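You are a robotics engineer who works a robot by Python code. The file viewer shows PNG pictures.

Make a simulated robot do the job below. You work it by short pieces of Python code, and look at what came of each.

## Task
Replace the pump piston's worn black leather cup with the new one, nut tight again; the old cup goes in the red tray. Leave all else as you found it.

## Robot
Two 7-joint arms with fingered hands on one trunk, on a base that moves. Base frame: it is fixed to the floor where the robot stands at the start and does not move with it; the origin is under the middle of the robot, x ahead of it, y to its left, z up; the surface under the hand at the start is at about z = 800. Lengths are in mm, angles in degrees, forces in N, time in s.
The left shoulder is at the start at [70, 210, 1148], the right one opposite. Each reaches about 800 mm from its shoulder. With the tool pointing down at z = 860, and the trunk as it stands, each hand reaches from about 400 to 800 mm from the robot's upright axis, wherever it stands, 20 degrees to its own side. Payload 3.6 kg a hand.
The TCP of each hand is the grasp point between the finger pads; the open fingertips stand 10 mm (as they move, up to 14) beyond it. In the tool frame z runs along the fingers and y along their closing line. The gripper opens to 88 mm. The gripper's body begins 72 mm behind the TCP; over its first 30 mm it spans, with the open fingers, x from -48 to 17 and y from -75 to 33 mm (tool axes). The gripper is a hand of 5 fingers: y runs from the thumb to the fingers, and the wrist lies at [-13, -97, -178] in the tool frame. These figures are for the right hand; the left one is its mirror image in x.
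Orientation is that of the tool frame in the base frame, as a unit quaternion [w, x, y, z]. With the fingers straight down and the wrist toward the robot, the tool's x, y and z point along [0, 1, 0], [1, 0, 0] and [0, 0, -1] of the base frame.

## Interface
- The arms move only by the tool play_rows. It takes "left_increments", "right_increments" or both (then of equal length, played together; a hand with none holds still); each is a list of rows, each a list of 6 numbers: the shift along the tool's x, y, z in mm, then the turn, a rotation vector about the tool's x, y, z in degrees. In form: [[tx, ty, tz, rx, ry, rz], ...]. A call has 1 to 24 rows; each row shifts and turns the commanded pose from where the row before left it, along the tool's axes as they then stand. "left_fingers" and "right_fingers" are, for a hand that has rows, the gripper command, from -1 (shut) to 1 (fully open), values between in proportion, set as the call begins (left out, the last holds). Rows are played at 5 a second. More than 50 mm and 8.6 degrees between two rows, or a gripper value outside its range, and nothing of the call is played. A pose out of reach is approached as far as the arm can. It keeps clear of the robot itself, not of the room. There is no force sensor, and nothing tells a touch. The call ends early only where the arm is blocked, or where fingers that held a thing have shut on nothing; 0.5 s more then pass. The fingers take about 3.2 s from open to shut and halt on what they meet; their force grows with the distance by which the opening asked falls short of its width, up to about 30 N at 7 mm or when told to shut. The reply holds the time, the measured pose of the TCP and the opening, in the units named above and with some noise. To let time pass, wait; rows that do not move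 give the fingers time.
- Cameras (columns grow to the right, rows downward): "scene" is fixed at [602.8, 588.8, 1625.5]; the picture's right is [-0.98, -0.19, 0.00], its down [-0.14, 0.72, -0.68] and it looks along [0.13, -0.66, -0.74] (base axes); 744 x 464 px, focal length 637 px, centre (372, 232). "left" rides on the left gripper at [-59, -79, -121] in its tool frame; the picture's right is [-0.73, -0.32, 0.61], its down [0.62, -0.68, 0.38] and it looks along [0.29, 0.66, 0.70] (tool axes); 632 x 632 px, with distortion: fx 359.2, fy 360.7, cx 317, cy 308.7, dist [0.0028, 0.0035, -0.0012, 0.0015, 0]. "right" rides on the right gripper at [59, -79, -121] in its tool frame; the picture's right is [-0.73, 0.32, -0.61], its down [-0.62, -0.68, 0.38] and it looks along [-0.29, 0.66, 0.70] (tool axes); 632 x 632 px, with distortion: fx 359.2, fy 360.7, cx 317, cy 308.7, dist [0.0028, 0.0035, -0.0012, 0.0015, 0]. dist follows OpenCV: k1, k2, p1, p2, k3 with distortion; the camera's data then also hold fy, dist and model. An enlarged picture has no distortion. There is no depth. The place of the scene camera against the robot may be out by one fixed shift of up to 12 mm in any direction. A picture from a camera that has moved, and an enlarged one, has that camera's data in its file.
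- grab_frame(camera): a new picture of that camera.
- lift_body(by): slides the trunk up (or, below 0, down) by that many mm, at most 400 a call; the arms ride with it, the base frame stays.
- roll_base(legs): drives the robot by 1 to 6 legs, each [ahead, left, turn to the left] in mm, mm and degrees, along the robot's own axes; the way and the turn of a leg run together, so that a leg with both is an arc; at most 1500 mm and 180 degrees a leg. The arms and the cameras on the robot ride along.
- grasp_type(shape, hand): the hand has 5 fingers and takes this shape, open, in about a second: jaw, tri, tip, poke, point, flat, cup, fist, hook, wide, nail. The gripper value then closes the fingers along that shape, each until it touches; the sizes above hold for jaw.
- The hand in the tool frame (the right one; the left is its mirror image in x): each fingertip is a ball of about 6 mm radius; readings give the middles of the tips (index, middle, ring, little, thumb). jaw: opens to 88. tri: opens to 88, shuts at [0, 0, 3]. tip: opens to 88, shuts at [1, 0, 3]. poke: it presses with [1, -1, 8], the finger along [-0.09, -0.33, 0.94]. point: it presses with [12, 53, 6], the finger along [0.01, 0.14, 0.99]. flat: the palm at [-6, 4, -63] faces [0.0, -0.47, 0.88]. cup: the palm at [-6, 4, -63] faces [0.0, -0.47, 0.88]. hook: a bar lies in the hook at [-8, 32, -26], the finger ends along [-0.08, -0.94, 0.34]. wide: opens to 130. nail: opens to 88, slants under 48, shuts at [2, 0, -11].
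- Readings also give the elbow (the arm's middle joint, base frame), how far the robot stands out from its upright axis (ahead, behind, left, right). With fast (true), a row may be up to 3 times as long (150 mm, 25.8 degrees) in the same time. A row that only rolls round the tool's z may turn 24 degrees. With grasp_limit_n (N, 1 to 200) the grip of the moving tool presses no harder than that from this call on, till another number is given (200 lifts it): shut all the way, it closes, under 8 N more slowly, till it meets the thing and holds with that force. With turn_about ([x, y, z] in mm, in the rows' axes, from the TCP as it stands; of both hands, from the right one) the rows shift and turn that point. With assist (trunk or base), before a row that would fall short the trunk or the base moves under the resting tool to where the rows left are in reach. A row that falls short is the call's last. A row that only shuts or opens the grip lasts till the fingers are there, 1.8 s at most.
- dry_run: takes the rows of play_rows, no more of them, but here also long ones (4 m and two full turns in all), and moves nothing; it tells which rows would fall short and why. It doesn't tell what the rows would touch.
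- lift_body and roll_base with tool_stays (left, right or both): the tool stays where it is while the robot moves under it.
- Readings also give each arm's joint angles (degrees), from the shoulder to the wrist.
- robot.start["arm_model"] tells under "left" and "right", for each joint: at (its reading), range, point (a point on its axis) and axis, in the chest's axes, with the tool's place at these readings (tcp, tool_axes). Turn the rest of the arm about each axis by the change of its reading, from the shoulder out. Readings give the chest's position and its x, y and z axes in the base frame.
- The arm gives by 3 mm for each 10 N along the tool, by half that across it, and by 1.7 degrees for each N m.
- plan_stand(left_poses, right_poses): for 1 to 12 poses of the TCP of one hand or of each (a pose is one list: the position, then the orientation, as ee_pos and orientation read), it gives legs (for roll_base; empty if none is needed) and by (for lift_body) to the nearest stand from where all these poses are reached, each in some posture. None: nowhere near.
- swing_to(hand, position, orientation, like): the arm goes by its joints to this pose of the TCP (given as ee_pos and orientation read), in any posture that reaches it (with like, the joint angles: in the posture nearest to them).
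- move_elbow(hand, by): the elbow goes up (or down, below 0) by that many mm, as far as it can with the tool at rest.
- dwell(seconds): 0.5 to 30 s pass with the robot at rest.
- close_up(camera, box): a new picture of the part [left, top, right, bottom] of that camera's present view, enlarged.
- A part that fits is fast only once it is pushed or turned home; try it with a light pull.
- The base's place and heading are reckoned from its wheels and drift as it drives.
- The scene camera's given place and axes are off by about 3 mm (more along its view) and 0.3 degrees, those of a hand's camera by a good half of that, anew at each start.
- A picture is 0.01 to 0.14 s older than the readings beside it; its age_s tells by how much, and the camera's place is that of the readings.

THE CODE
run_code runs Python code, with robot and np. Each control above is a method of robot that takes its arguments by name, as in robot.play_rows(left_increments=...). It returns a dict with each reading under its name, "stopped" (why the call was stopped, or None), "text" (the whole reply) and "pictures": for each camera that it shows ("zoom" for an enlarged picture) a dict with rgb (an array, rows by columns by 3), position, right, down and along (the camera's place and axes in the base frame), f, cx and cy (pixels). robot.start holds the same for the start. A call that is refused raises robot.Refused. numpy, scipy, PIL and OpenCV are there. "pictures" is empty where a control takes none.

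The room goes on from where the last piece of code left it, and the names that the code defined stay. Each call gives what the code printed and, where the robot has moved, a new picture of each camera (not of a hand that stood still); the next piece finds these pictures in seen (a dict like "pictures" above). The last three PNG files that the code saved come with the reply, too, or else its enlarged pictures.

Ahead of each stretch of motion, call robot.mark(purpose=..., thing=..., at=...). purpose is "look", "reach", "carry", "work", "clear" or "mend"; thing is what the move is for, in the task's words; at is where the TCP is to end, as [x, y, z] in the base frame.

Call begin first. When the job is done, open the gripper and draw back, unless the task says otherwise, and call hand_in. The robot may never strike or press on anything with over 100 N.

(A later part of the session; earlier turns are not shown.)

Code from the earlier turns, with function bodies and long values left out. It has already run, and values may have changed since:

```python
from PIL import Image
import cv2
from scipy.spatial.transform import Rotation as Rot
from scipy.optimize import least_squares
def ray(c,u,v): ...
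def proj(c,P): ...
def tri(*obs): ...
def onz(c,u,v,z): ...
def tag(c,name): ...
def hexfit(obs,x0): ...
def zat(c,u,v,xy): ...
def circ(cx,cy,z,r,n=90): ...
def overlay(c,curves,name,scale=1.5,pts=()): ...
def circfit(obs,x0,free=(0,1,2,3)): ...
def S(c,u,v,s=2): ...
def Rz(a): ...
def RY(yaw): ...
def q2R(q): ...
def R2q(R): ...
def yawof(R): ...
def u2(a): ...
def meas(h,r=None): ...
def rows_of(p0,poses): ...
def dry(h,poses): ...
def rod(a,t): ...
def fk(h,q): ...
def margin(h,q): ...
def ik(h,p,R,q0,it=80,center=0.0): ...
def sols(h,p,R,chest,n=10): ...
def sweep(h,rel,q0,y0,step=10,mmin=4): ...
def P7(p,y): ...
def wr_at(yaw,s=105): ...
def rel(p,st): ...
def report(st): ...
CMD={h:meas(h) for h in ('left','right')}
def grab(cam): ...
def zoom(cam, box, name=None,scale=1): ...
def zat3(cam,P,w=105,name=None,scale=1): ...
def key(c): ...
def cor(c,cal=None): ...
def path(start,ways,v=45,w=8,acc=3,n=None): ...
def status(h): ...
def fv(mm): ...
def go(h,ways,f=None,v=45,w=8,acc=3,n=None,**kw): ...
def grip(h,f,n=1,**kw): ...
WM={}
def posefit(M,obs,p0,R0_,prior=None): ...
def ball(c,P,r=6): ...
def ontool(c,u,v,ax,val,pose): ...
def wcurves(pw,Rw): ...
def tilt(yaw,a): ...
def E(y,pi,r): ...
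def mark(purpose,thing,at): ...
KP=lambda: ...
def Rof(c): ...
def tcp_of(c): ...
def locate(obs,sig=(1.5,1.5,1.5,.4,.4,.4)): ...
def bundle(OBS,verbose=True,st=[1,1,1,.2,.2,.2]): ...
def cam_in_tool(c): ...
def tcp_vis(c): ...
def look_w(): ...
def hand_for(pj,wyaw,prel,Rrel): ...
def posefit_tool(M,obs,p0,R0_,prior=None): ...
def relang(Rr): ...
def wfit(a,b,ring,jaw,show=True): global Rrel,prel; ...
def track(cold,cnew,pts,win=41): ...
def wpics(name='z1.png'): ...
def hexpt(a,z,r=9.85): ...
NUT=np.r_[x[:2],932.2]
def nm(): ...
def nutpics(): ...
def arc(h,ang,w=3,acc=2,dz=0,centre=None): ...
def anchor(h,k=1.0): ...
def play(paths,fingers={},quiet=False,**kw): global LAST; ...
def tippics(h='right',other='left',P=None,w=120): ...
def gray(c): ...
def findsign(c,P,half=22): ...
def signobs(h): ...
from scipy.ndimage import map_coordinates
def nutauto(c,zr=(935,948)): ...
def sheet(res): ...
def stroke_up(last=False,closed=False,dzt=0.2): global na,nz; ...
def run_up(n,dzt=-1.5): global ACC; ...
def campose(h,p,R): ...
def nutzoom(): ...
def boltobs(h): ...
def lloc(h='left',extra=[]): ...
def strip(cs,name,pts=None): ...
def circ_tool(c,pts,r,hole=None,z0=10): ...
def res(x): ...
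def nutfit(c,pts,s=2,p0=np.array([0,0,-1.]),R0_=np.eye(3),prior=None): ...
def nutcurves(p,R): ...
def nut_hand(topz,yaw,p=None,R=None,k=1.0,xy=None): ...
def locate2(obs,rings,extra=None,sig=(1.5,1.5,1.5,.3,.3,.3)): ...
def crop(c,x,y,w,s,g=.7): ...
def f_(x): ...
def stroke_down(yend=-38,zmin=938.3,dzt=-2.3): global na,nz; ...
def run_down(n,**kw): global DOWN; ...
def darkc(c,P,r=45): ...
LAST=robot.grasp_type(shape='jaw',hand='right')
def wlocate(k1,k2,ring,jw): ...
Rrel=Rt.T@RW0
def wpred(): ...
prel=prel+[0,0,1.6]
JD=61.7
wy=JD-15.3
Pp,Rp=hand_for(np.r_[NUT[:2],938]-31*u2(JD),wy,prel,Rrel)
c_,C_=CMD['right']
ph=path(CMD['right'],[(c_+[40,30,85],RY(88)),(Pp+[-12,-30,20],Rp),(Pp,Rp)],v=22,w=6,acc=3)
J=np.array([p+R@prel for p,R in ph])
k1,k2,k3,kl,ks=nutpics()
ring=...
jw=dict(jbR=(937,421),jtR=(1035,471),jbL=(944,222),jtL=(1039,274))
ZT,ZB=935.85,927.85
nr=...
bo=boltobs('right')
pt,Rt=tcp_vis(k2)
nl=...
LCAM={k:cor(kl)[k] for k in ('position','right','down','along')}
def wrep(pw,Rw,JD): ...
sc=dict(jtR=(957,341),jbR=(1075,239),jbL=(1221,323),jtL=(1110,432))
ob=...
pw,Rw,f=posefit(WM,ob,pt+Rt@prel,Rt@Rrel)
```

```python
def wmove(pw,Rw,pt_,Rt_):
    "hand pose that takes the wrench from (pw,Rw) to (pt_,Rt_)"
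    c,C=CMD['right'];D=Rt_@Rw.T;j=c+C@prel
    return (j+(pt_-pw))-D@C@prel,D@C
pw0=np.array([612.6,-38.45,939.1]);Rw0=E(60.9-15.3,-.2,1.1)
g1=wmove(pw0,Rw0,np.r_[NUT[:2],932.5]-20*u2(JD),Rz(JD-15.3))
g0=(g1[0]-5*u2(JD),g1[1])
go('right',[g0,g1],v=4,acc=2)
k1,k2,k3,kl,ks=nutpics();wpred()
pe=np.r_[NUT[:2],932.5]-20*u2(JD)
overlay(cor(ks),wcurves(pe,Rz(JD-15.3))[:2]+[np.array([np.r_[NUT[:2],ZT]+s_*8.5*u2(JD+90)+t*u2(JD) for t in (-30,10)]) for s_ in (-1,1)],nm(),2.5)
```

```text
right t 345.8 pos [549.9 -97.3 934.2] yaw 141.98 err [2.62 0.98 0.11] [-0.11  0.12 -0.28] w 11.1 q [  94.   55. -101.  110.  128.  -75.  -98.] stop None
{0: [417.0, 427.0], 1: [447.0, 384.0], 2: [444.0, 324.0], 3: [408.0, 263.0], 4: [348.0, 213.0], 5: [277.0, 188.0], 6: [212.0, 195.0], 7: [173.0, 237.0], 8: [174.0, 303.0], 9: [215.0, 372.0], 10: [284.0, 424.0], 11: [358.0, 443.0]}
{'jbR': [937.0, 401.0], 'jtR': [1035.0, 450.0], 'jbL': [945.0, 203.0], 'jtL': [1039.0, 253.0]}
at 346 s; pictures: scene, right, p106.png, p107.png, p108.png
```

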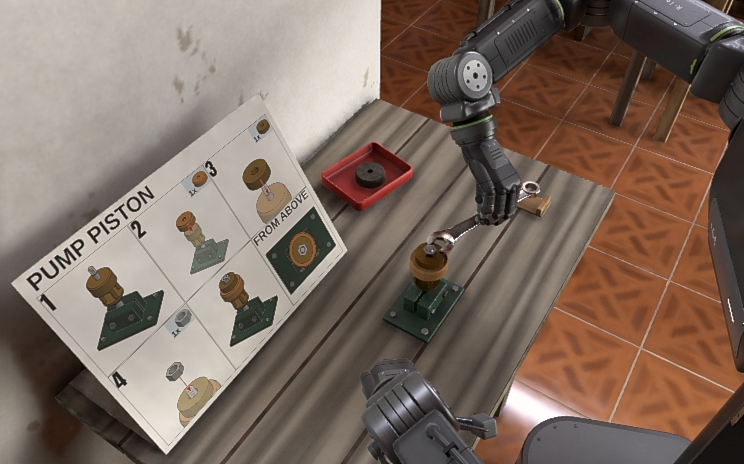

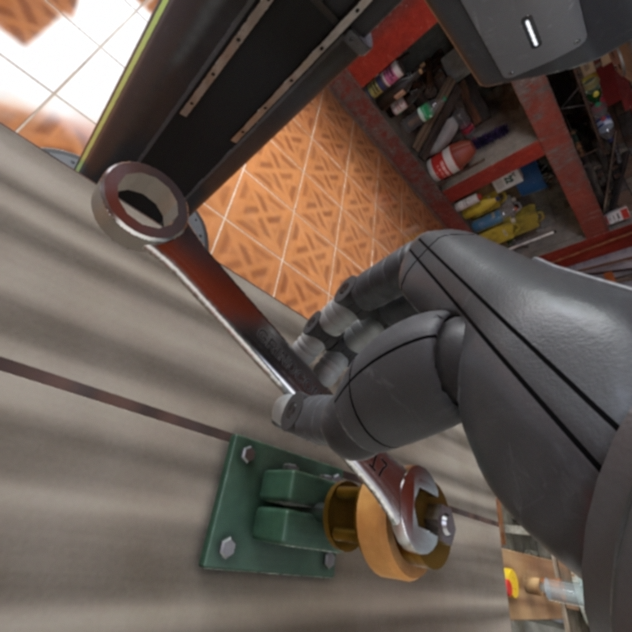

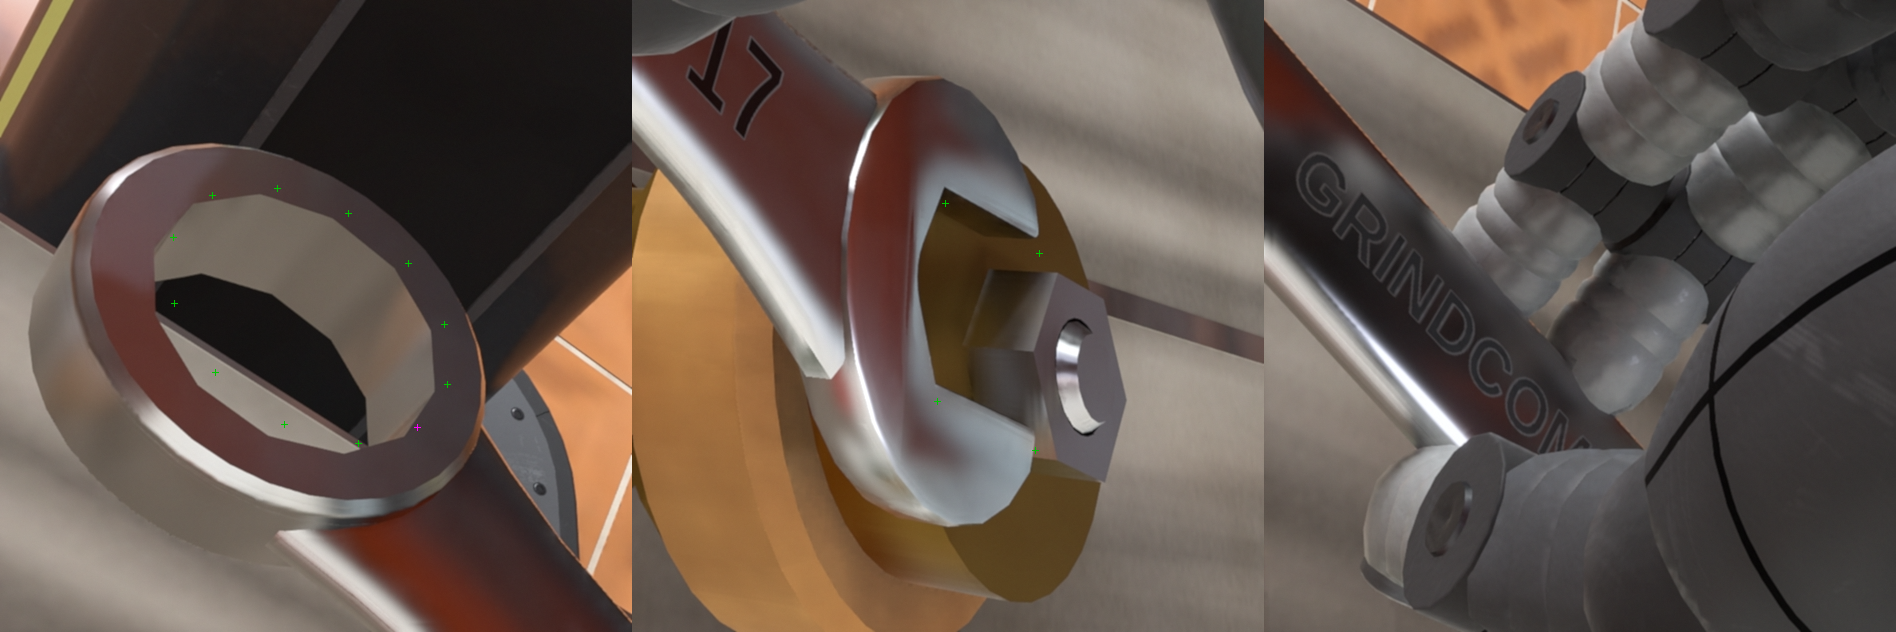

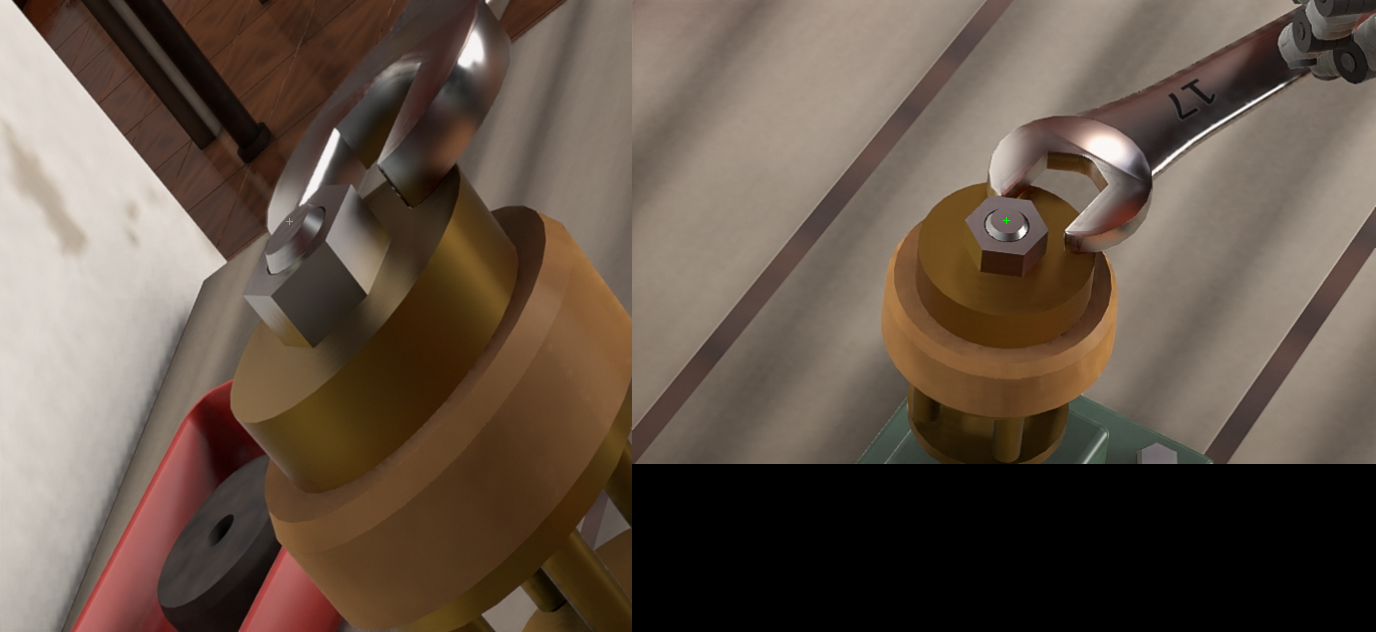

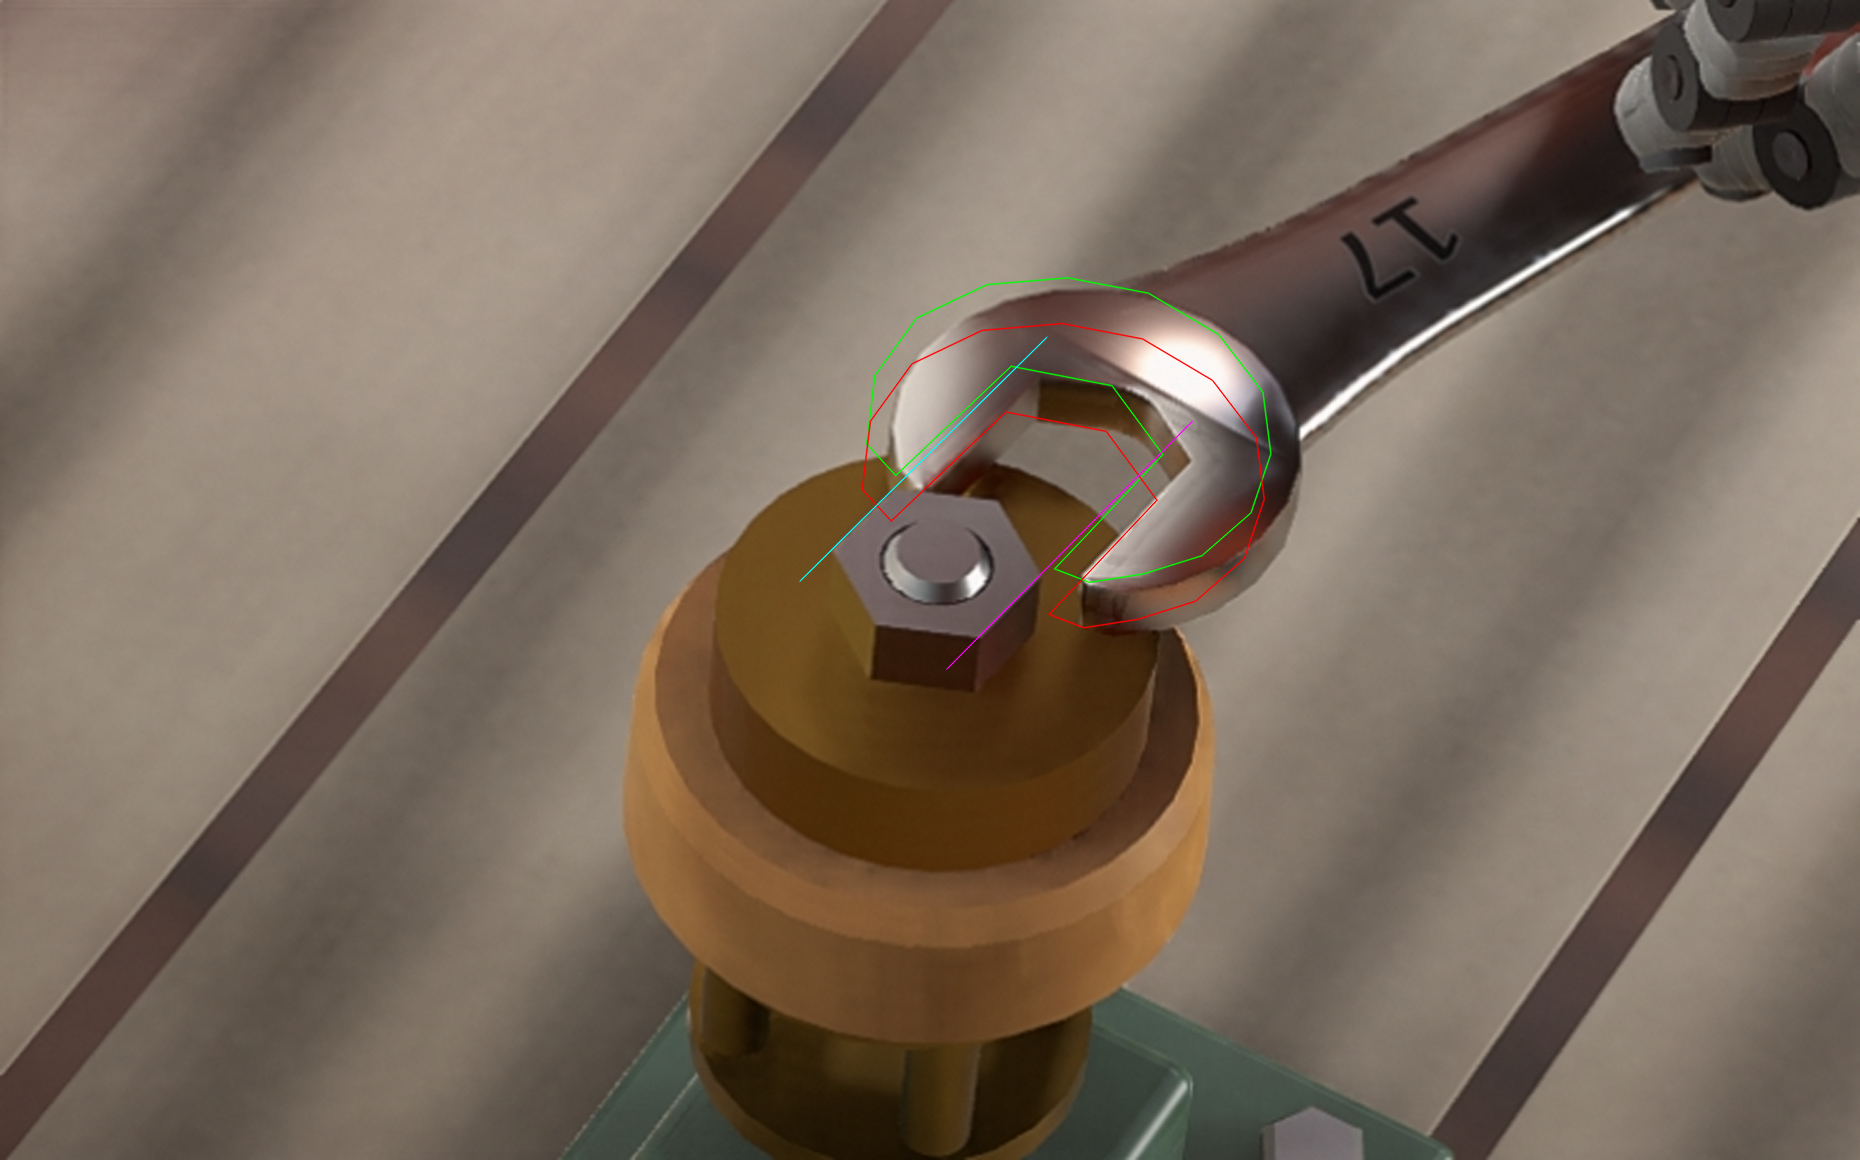

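```python
def wfull(ring,jw,nr,sc,lp_,JD,na_):
    global pt,Rt,pw,Rw
    wfit(k1,k2,ring,jw)
    bo=boltobs('right')
    locate([(hexpt(na_+a_,z_),k2,u-632,v) for a_,z_,u,v in nr]+bo,sig=(1.5,1.5,1.5,.25,.25,.25));pt,Rt=tcp_vis(k2)
    print('tcp',pt,'cmd',CMD['right'][0]);wrep(pt+Rt@prel,Rt@Rrel,JD)
    cc=[(cor(k1),WM['r%d'%i],*q) for i,q in ring.items()]+[(cor(k2),WM[k],q[0]-632,q[1]) for k,q in jw.items()]+[(cor(ks),WM[k])+S(ks,*q,2.5)[1:] for k,q in sc.items()]*3+[({**kl,**LCAM},WM[k],*q) for k,q in lp_.items()]*2
    p0,R0_=pt+Rt@prel,Rt@Rrel
    def res(x):
        R=Rot.from_rotvec(np.radians(x[3:])).as_matrix()@R0_
        return np.concatenate([proj(c,p0+x[:3]+R@m)[0]-[u,v] for c,m,u,v in cc]+[x[3:]/.1])
    s=least_squares(res,np.zeros(6));pw,Rw=p0+s.x[:3],Rot.from_rotvec(np.radians(s.x[3:])).as_matrix()@R0_;wrep(pw,Rw,JD);print(np.round(s.fun[2*len(ring):],1))
ring={0:(403,436),1:(434,392),2:(430,332),3:(393,270),4:(332,219),5:(260,194),6:(193,203),7:(154,247),8:(156,314),9:(198,385),10:(269,436),11:(343,454)}
jw=dict(jbR=(935,383),jtR=(1033,432),jbL=(944,187),jtL=(1038,235))
nr=[(240,ZT,1033,351),(180,ZT,1057,272),(120,ZT,1102,300),(60,ZT,1127,400),(0,ZT,1106,482),(300,ZT,1057,458),(180,ZB,989,270)]
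wfull(ring,jw,nr,dict(jtR=(922,489),jbR=(1039,379),jbL=(1191,461),jtL=(1084,578)),dict(jtL=(377,163)),JD,1.7)
```

```text
in hand [-95.98  -9.    16.93] [-4.84  8.66 -0.81] s98 [ 0.56 -0.83  2.18] res 1.7760763601052076
station [-1.8   0.22 -0.05  0.28  0.11  0.  ] res [-0.31 -0.08  0.3   0.26  0.95 -1.7  -0.54 -0.22 -1.08  0.61 -0.21  2.04 -0.65 -1.54  2.61 -2.37 -0.71  2.32]
tcp [547.1  -98.24 933.81] cmd [547.28 -98.28 934.09]
  jaw [613.83 -26.7  931.07] along/across [-20.25   2.25] jaw dir 62.8 pitch 0.3 roll 0.6
  jaw [613.68 -26.84 931.48] along/across [-20.44   2.32] jaw dir 62.6 pitch -0.1 roll 0.7
[ 2.4  0.2  3.7 -2.   2.5 -0.8  2.7  0.  -0.4  2.1 -2.1  1.4 -2.6  2.9 -3.2  2.8 -0.4  2.1 -2.1  1.4 -2.6  2.9 -3.2  2.8 -0.4  2.1 -2.1  1.4 -2.6  2.9 -3.2
  2.8 -2.3  4.  -2.3  4.   3.9 -1.6 -2.2]
at 346 s; pictures: 1129_zoom.png, 1132_zoom.png, 1135_zoom.png
```

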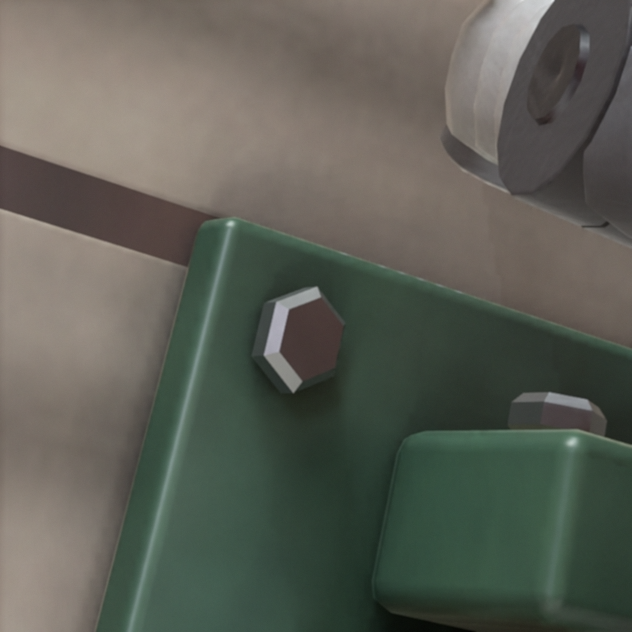

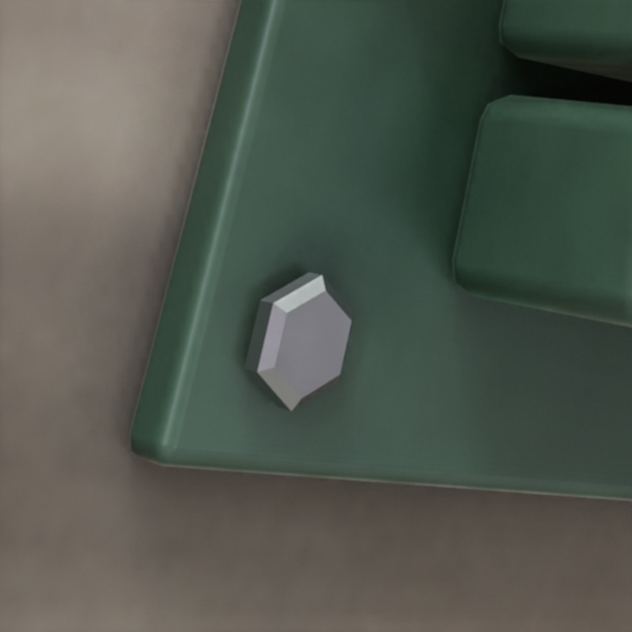

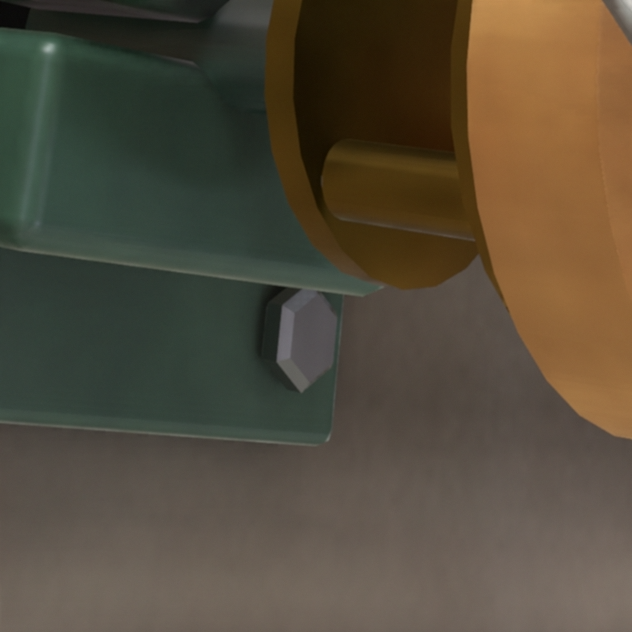

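```python
g0=wmove(pw,Rw,np.r_[NUT[:2],932.3]-19.6*u2(JD),Rz(JD-15.3))
g1=(g0[0]+5*u2(JD),g0[1])
ph=path(CMD['right'],[g0],v=1,w=.4,acc=1)+[g0]+path(g0,[g1],v=1.7,acc=1)
play({'right':ph})
k1,k2,k3,kl,ks=nutpics();wpred()
pe=np.r_[NUT[:2],932.3]-14.6*u2(JD)
overlay(cor(ks),wcurves(pe,Rz(JD-15.3))[:1],nm(),2.5)
```

```text
right t 347.6 pos [552.2 -92.4 935.5] yaw 141.17 err [1.19 0.8  0.41] [ 0.04  0.27 -0.24] w 11.1 q [  94.   54. -101.  110.  127.  -74.  -96.] stop None
{0: [418.0, 427.0], 1: [448.0, 382.0], 2: [444.0, 321.0], 3: [407.0, 259.0], 4: [346.0, 210.0], 5: [273.0, 185.0], 6: [207.0, 195.0], 7: [168.0, 239.0], 8: [170.0, 306.0], 9: [213.0, 376.0], 10: [283.0, 426.0], 11: [358.0, 444.0]}
{'jbR': [940.0, 400.0], 'jtR': [1038.0, 445.0], 'jbL': [949.0, 203.0], 'jtL': [1042.0, 251.0]}
at 348 s; pictures: scene, right, p109.png, p110.png, p111.png
```

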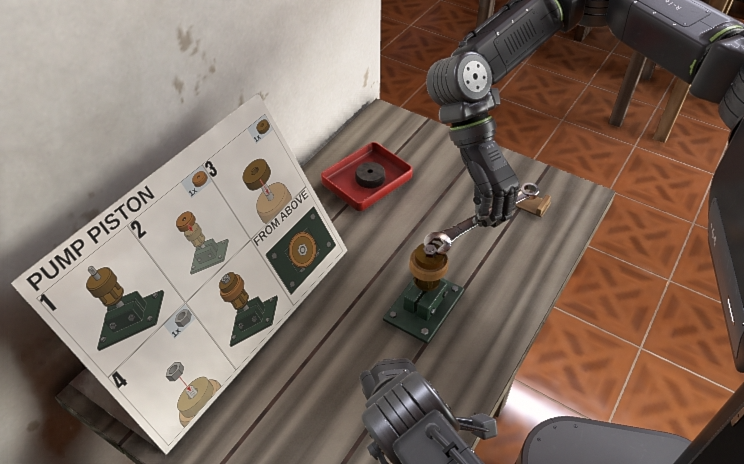

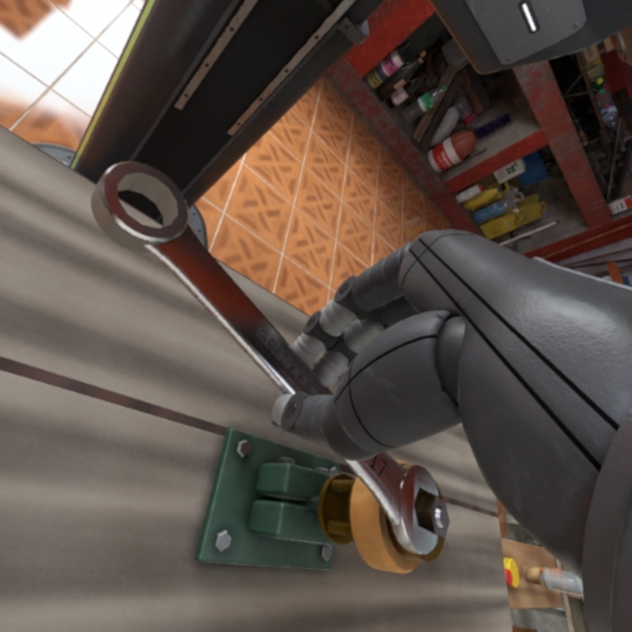

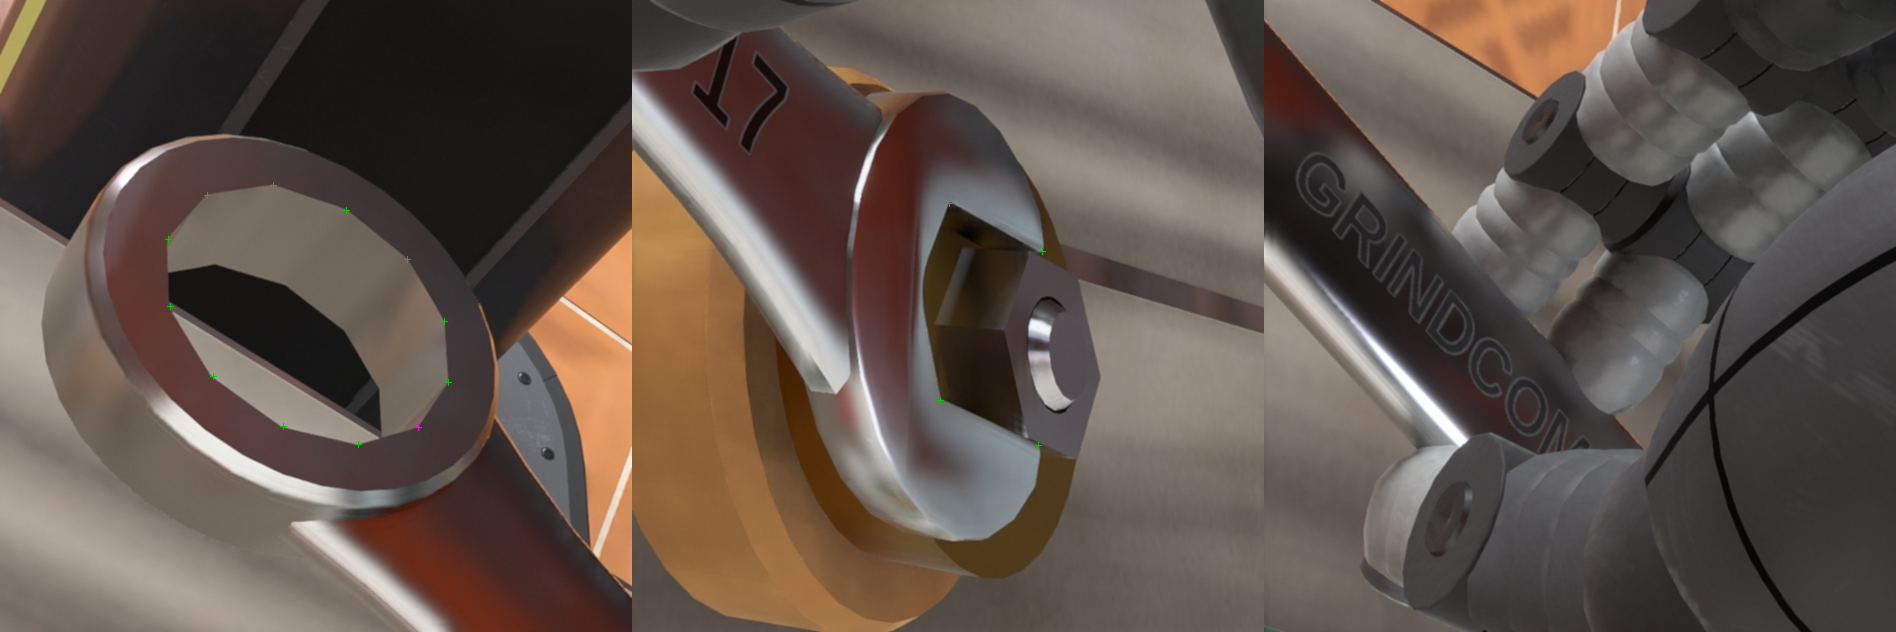

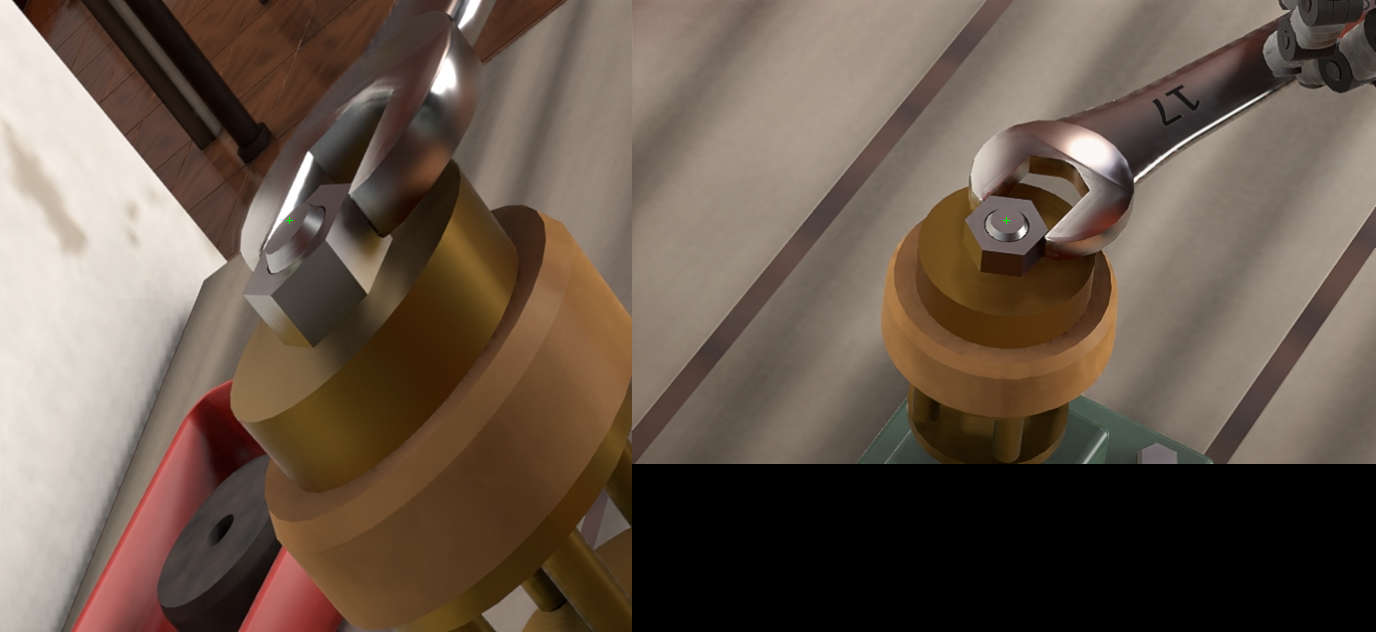

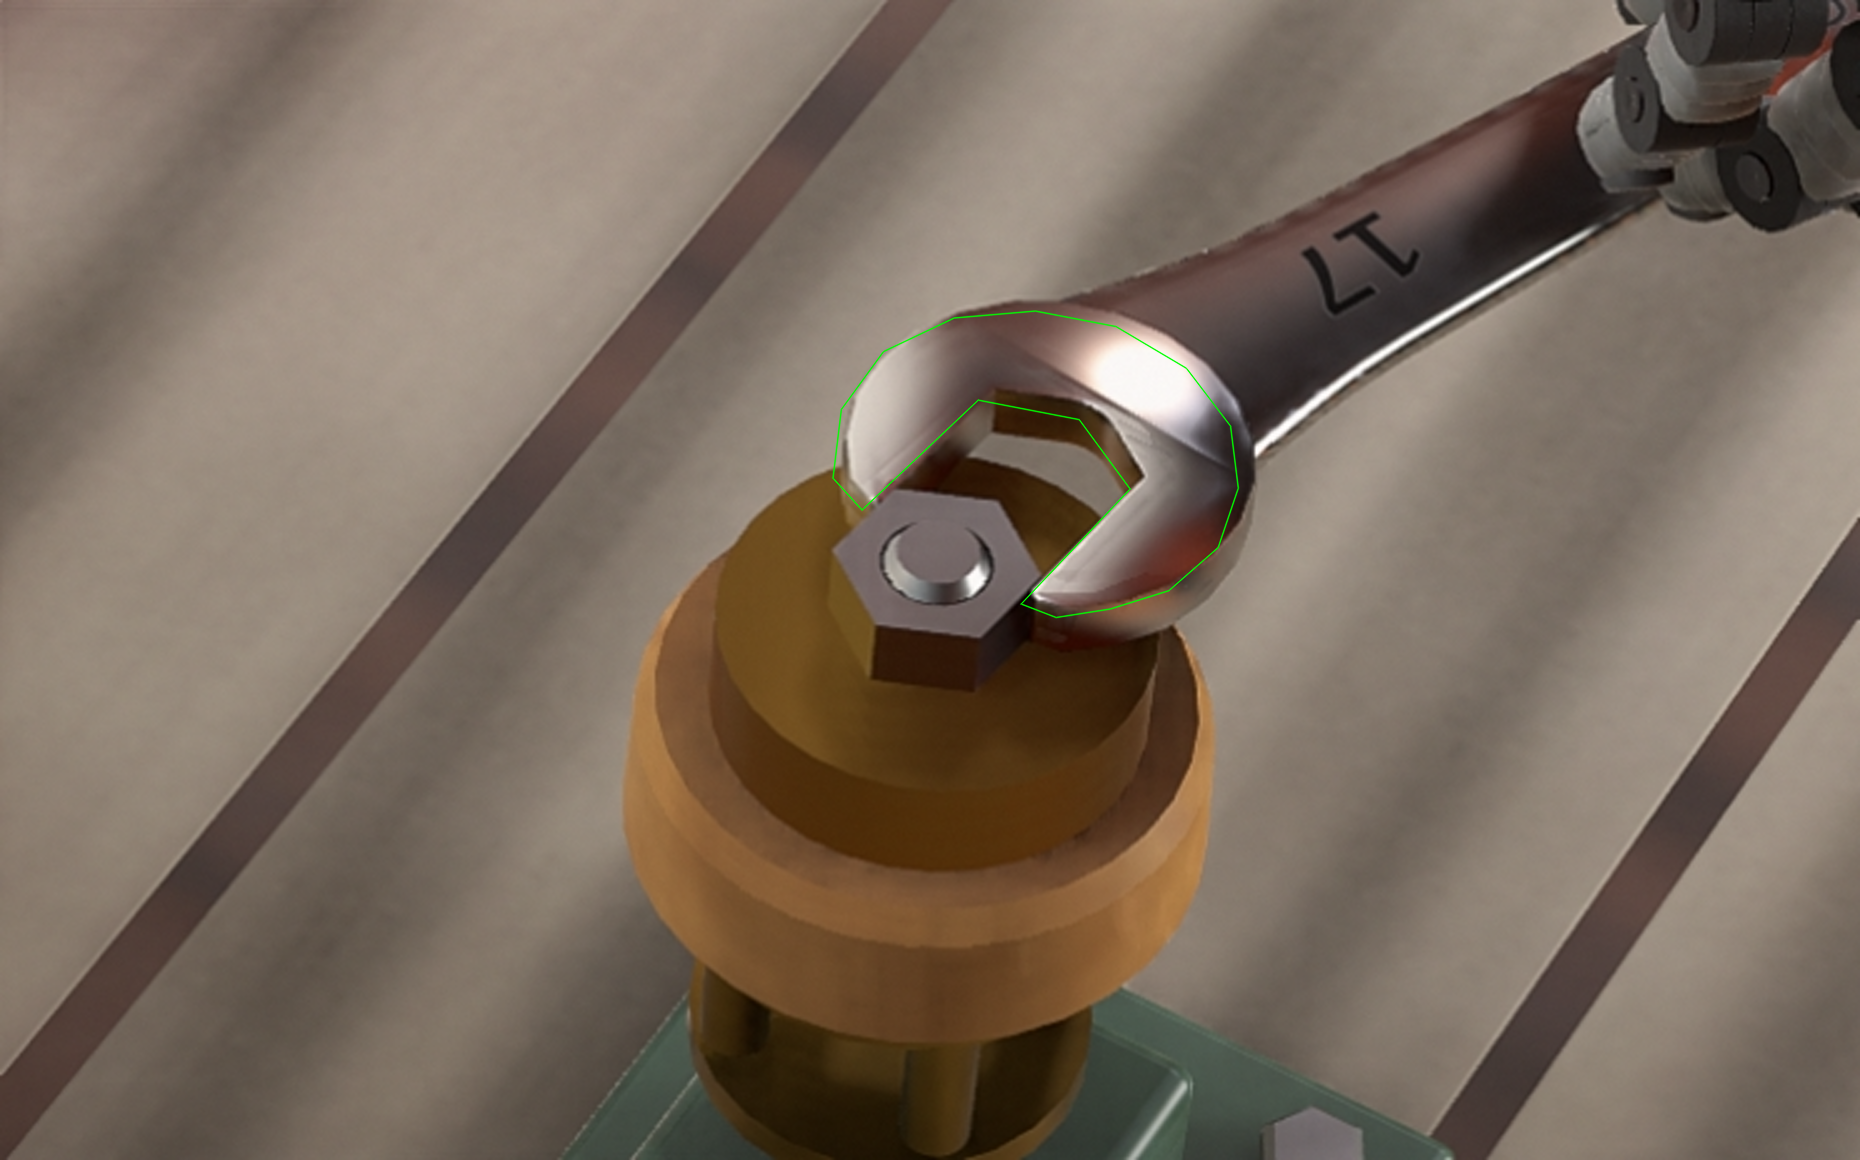

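```python
p,R=CMD['right'];P=p+15.6*u2(JD)+[0,0,-.2]
mark('work','nut',P)
go('right',[(P,R)],v=3,acc=2)
k1,k2,k3,kl,ks=nutpics()
overlay(cor(ks),wcurves(np.r_[NUT[:2],932.1],Rz(JD-15.3))[:1],nm(),2.5)
```

```text
right t 349.4 pos [559.5 -79.6 933.8] yaw 141.32 err [ 1.1  -0.13 -1.09] [-0.06  0.21 -0.09] w 10.3 q [  93.   51. -101.  108.  127.  -73.  -95.] stop None
at 349 s; pictures: scene, right, p112.png, p113.png, p114.png
```

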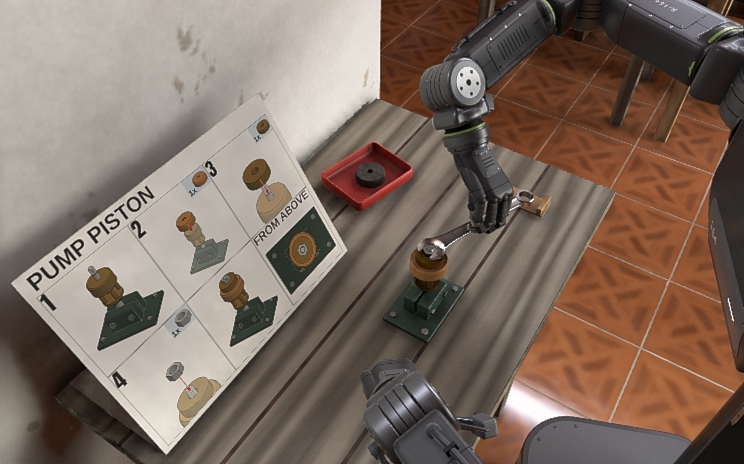

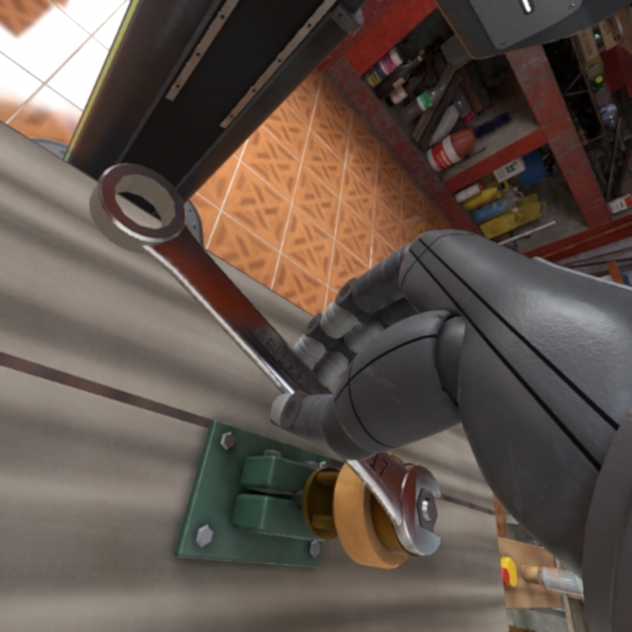

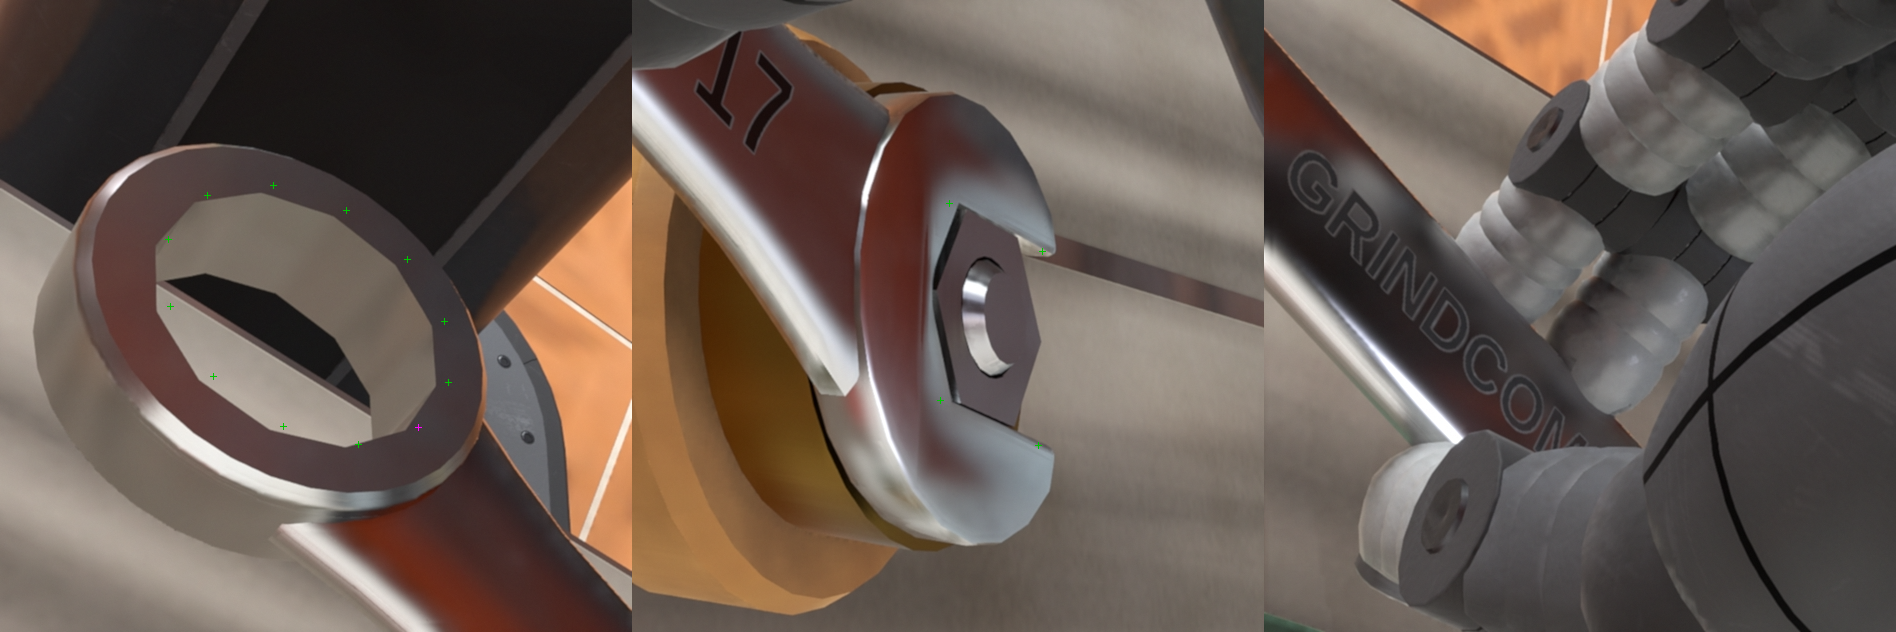

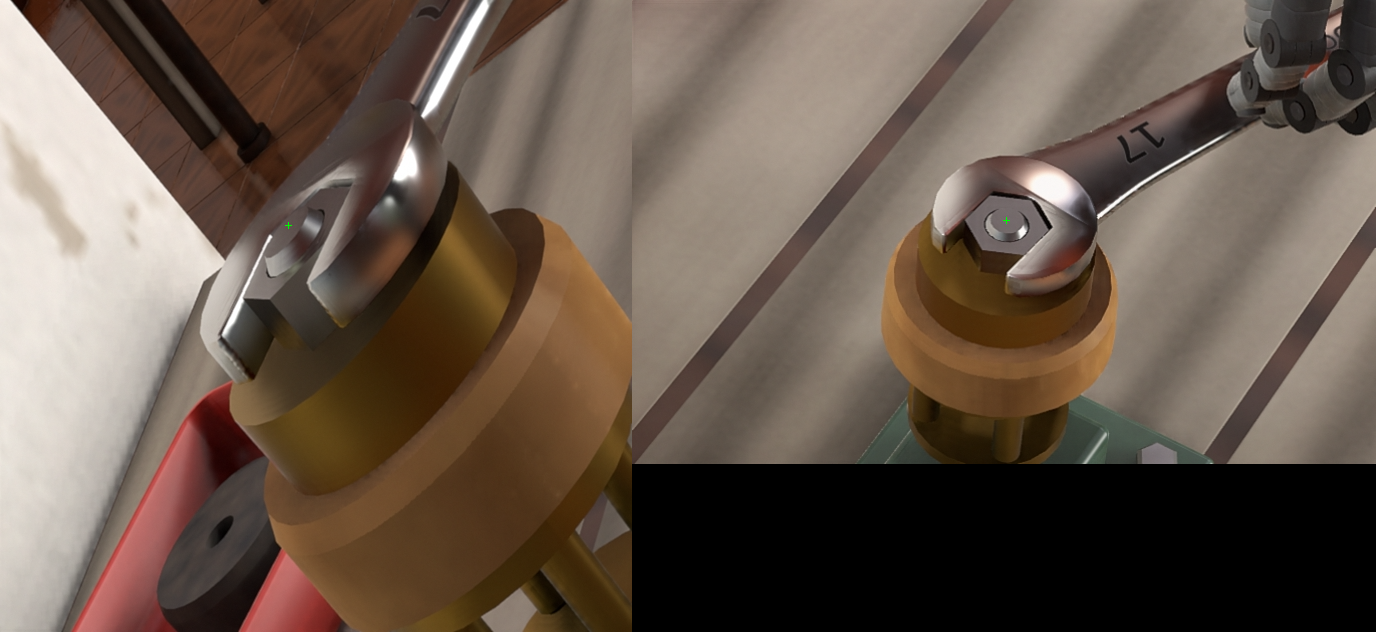

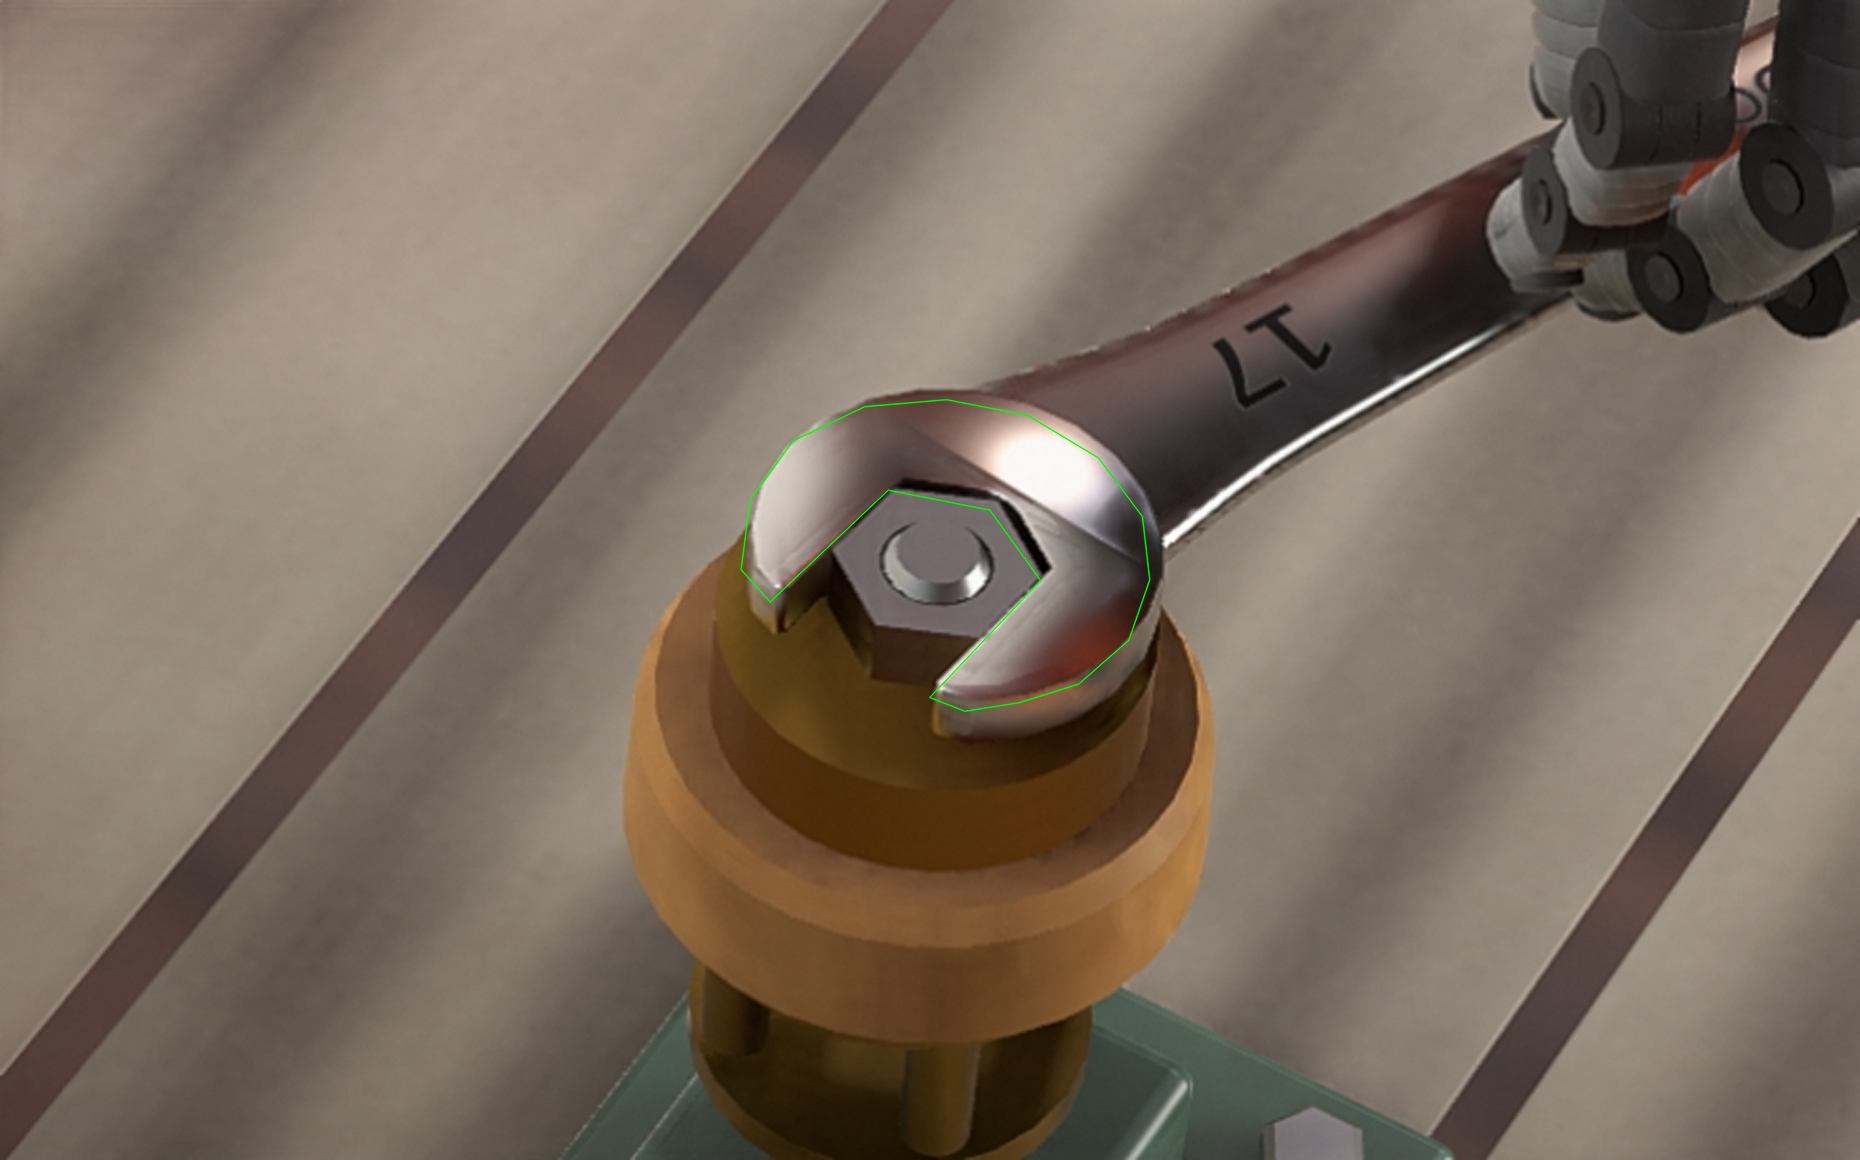

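```python
p,R=CMD['right'];CEN=p+R@prel+0.8*u2(JD);print(CEN)
def topview(c,z=ZT,w=24,s=13):
    n=int(2*w*s);Y,X=np.indices((n,n));P=np.c_[NUT[0]+((X.ravel()+.5)/s-w),NUT[1]-((Y.ravel()+.5)/s-w),np.full(n*n,z)]
    q=proj(cor(c),P).astype(np.float32);return cv2.remap(c['rgb'],q[:,0].reshape(n,n),q[:,1].reshape(n,n),cv2.INTER_CUBIC)
def nutang(c,guess):
    "angle of the nut from the two free edges at the jaw's mouth and the two at its back"
    cc=cor(c);im=cv2.GaussianBlur(c['rgb'].astype(np.float32),(0,0),.7)[:,:,2];t=np.linspace(.08,.92,16)[:,None];best=(-1e9,)
    for a_ in np.arange(guess-14,guess+14,.25):
        Pn=np.vstack([u2(a_+60*k)*(1-t)+u2(a_+60*k+60)*t for k in (-1,0,-1,0,2,3)])
        for dx in (-.3,-.15,0,.15):
            for dy in (-.15,0,.15,.3):
                o=np.r_[NUT[:2]+[dx,dy],ZT]
                d=(map_coordinates(im,proj(cc,o+9.6*Pn)[:,::-1].T,order=1)-map_coordinates(im,proj(cc,o+10.15*Pn)[:,::-1].T,order=1)).mean()
                if d>best[0]:best=(d,a_,dx,dy)
    return best
TURN=0;NANG=nutang(ks,61.7)[1];print('nut',NANG);HIST=[(0,NANG,ks,kl,k1,k2,k3)]
def tighten(d,w=1.5,show=True):
    global TURN,NANG,k1,k2,k3,kl,ks
    play({'right':arc('right',-d,w,1,centre=CEN)});TURN+=d
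    k1,k2,k3=wpics(nm());kl=zat3('left',NUT,120);ks=zat3('scene',NUT,105)
    r=nutang(ks,NANG-d/2);print('hand turned',TURN,'nut at',r,'moved',NANG-r[1],'lag',TURN-(HIST[0][1]-r[1]),LAST['right_fingertips']);mv=NANG-r[1];NANG=r[1]
    HIST.append((TURN,NANG,ks,kl,k1,k2,k3))
    tv=np.ascontiguousarray(cv2.resize(topview(ks),(632,632)))
    for k in range(6):
        v=u2(NANG+60*k)*9.87+[r[2],r[3],0];cv2.drawMarker(tv,(int(316+v[0]*632/48),int(316-v[1]*632/48)),(0,255,0),cv2.MARKER_CROSS,7,1)
    Image.fromarray(np.hstack([kl['rgb'],tv,np.pad(ks['rgb'][:,112:],((0,168),(0,0),(0,0)))])).save(nm());return mv
print(LAST['right_fingertips'])
mark('work','nut',arc('right',-30,centre=CEN)[-1][0])
tighten(7)
```

```text
[626.58  -8.24 931.92]
nut 61.7
[[3.8, 11.8, 3.0], [-8.8, 10.3, 2.9], [-22.7, 6.5, -1.5], [-35.9, 8.9, -10.7], [0.2, -14.5, 3.4]]
right t 350.8 pos [551.8 -70.3 936.2] yaw 134.12 err [1.57 0.33 1.31] [-0.17  0.25 -0.3 ] w 11.1 q [  94.   53. -102.  113.  125.  -67.  -87.] stop None
hand turned 7 nut at (np.float32(58.42633), np.float64(56.2), -0.15, 0) moved 5.5 lag 1.5 [[5.3, 12.1, 2.9], [-8.8, 10.3, 2.9], [-23.0, 8.2, 0.4], [-35.9, 8.9, -10.7], [1.1, -14.0, 2.6]]
at 351 s; pictures: scene, right, p115.png, p116.png
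```

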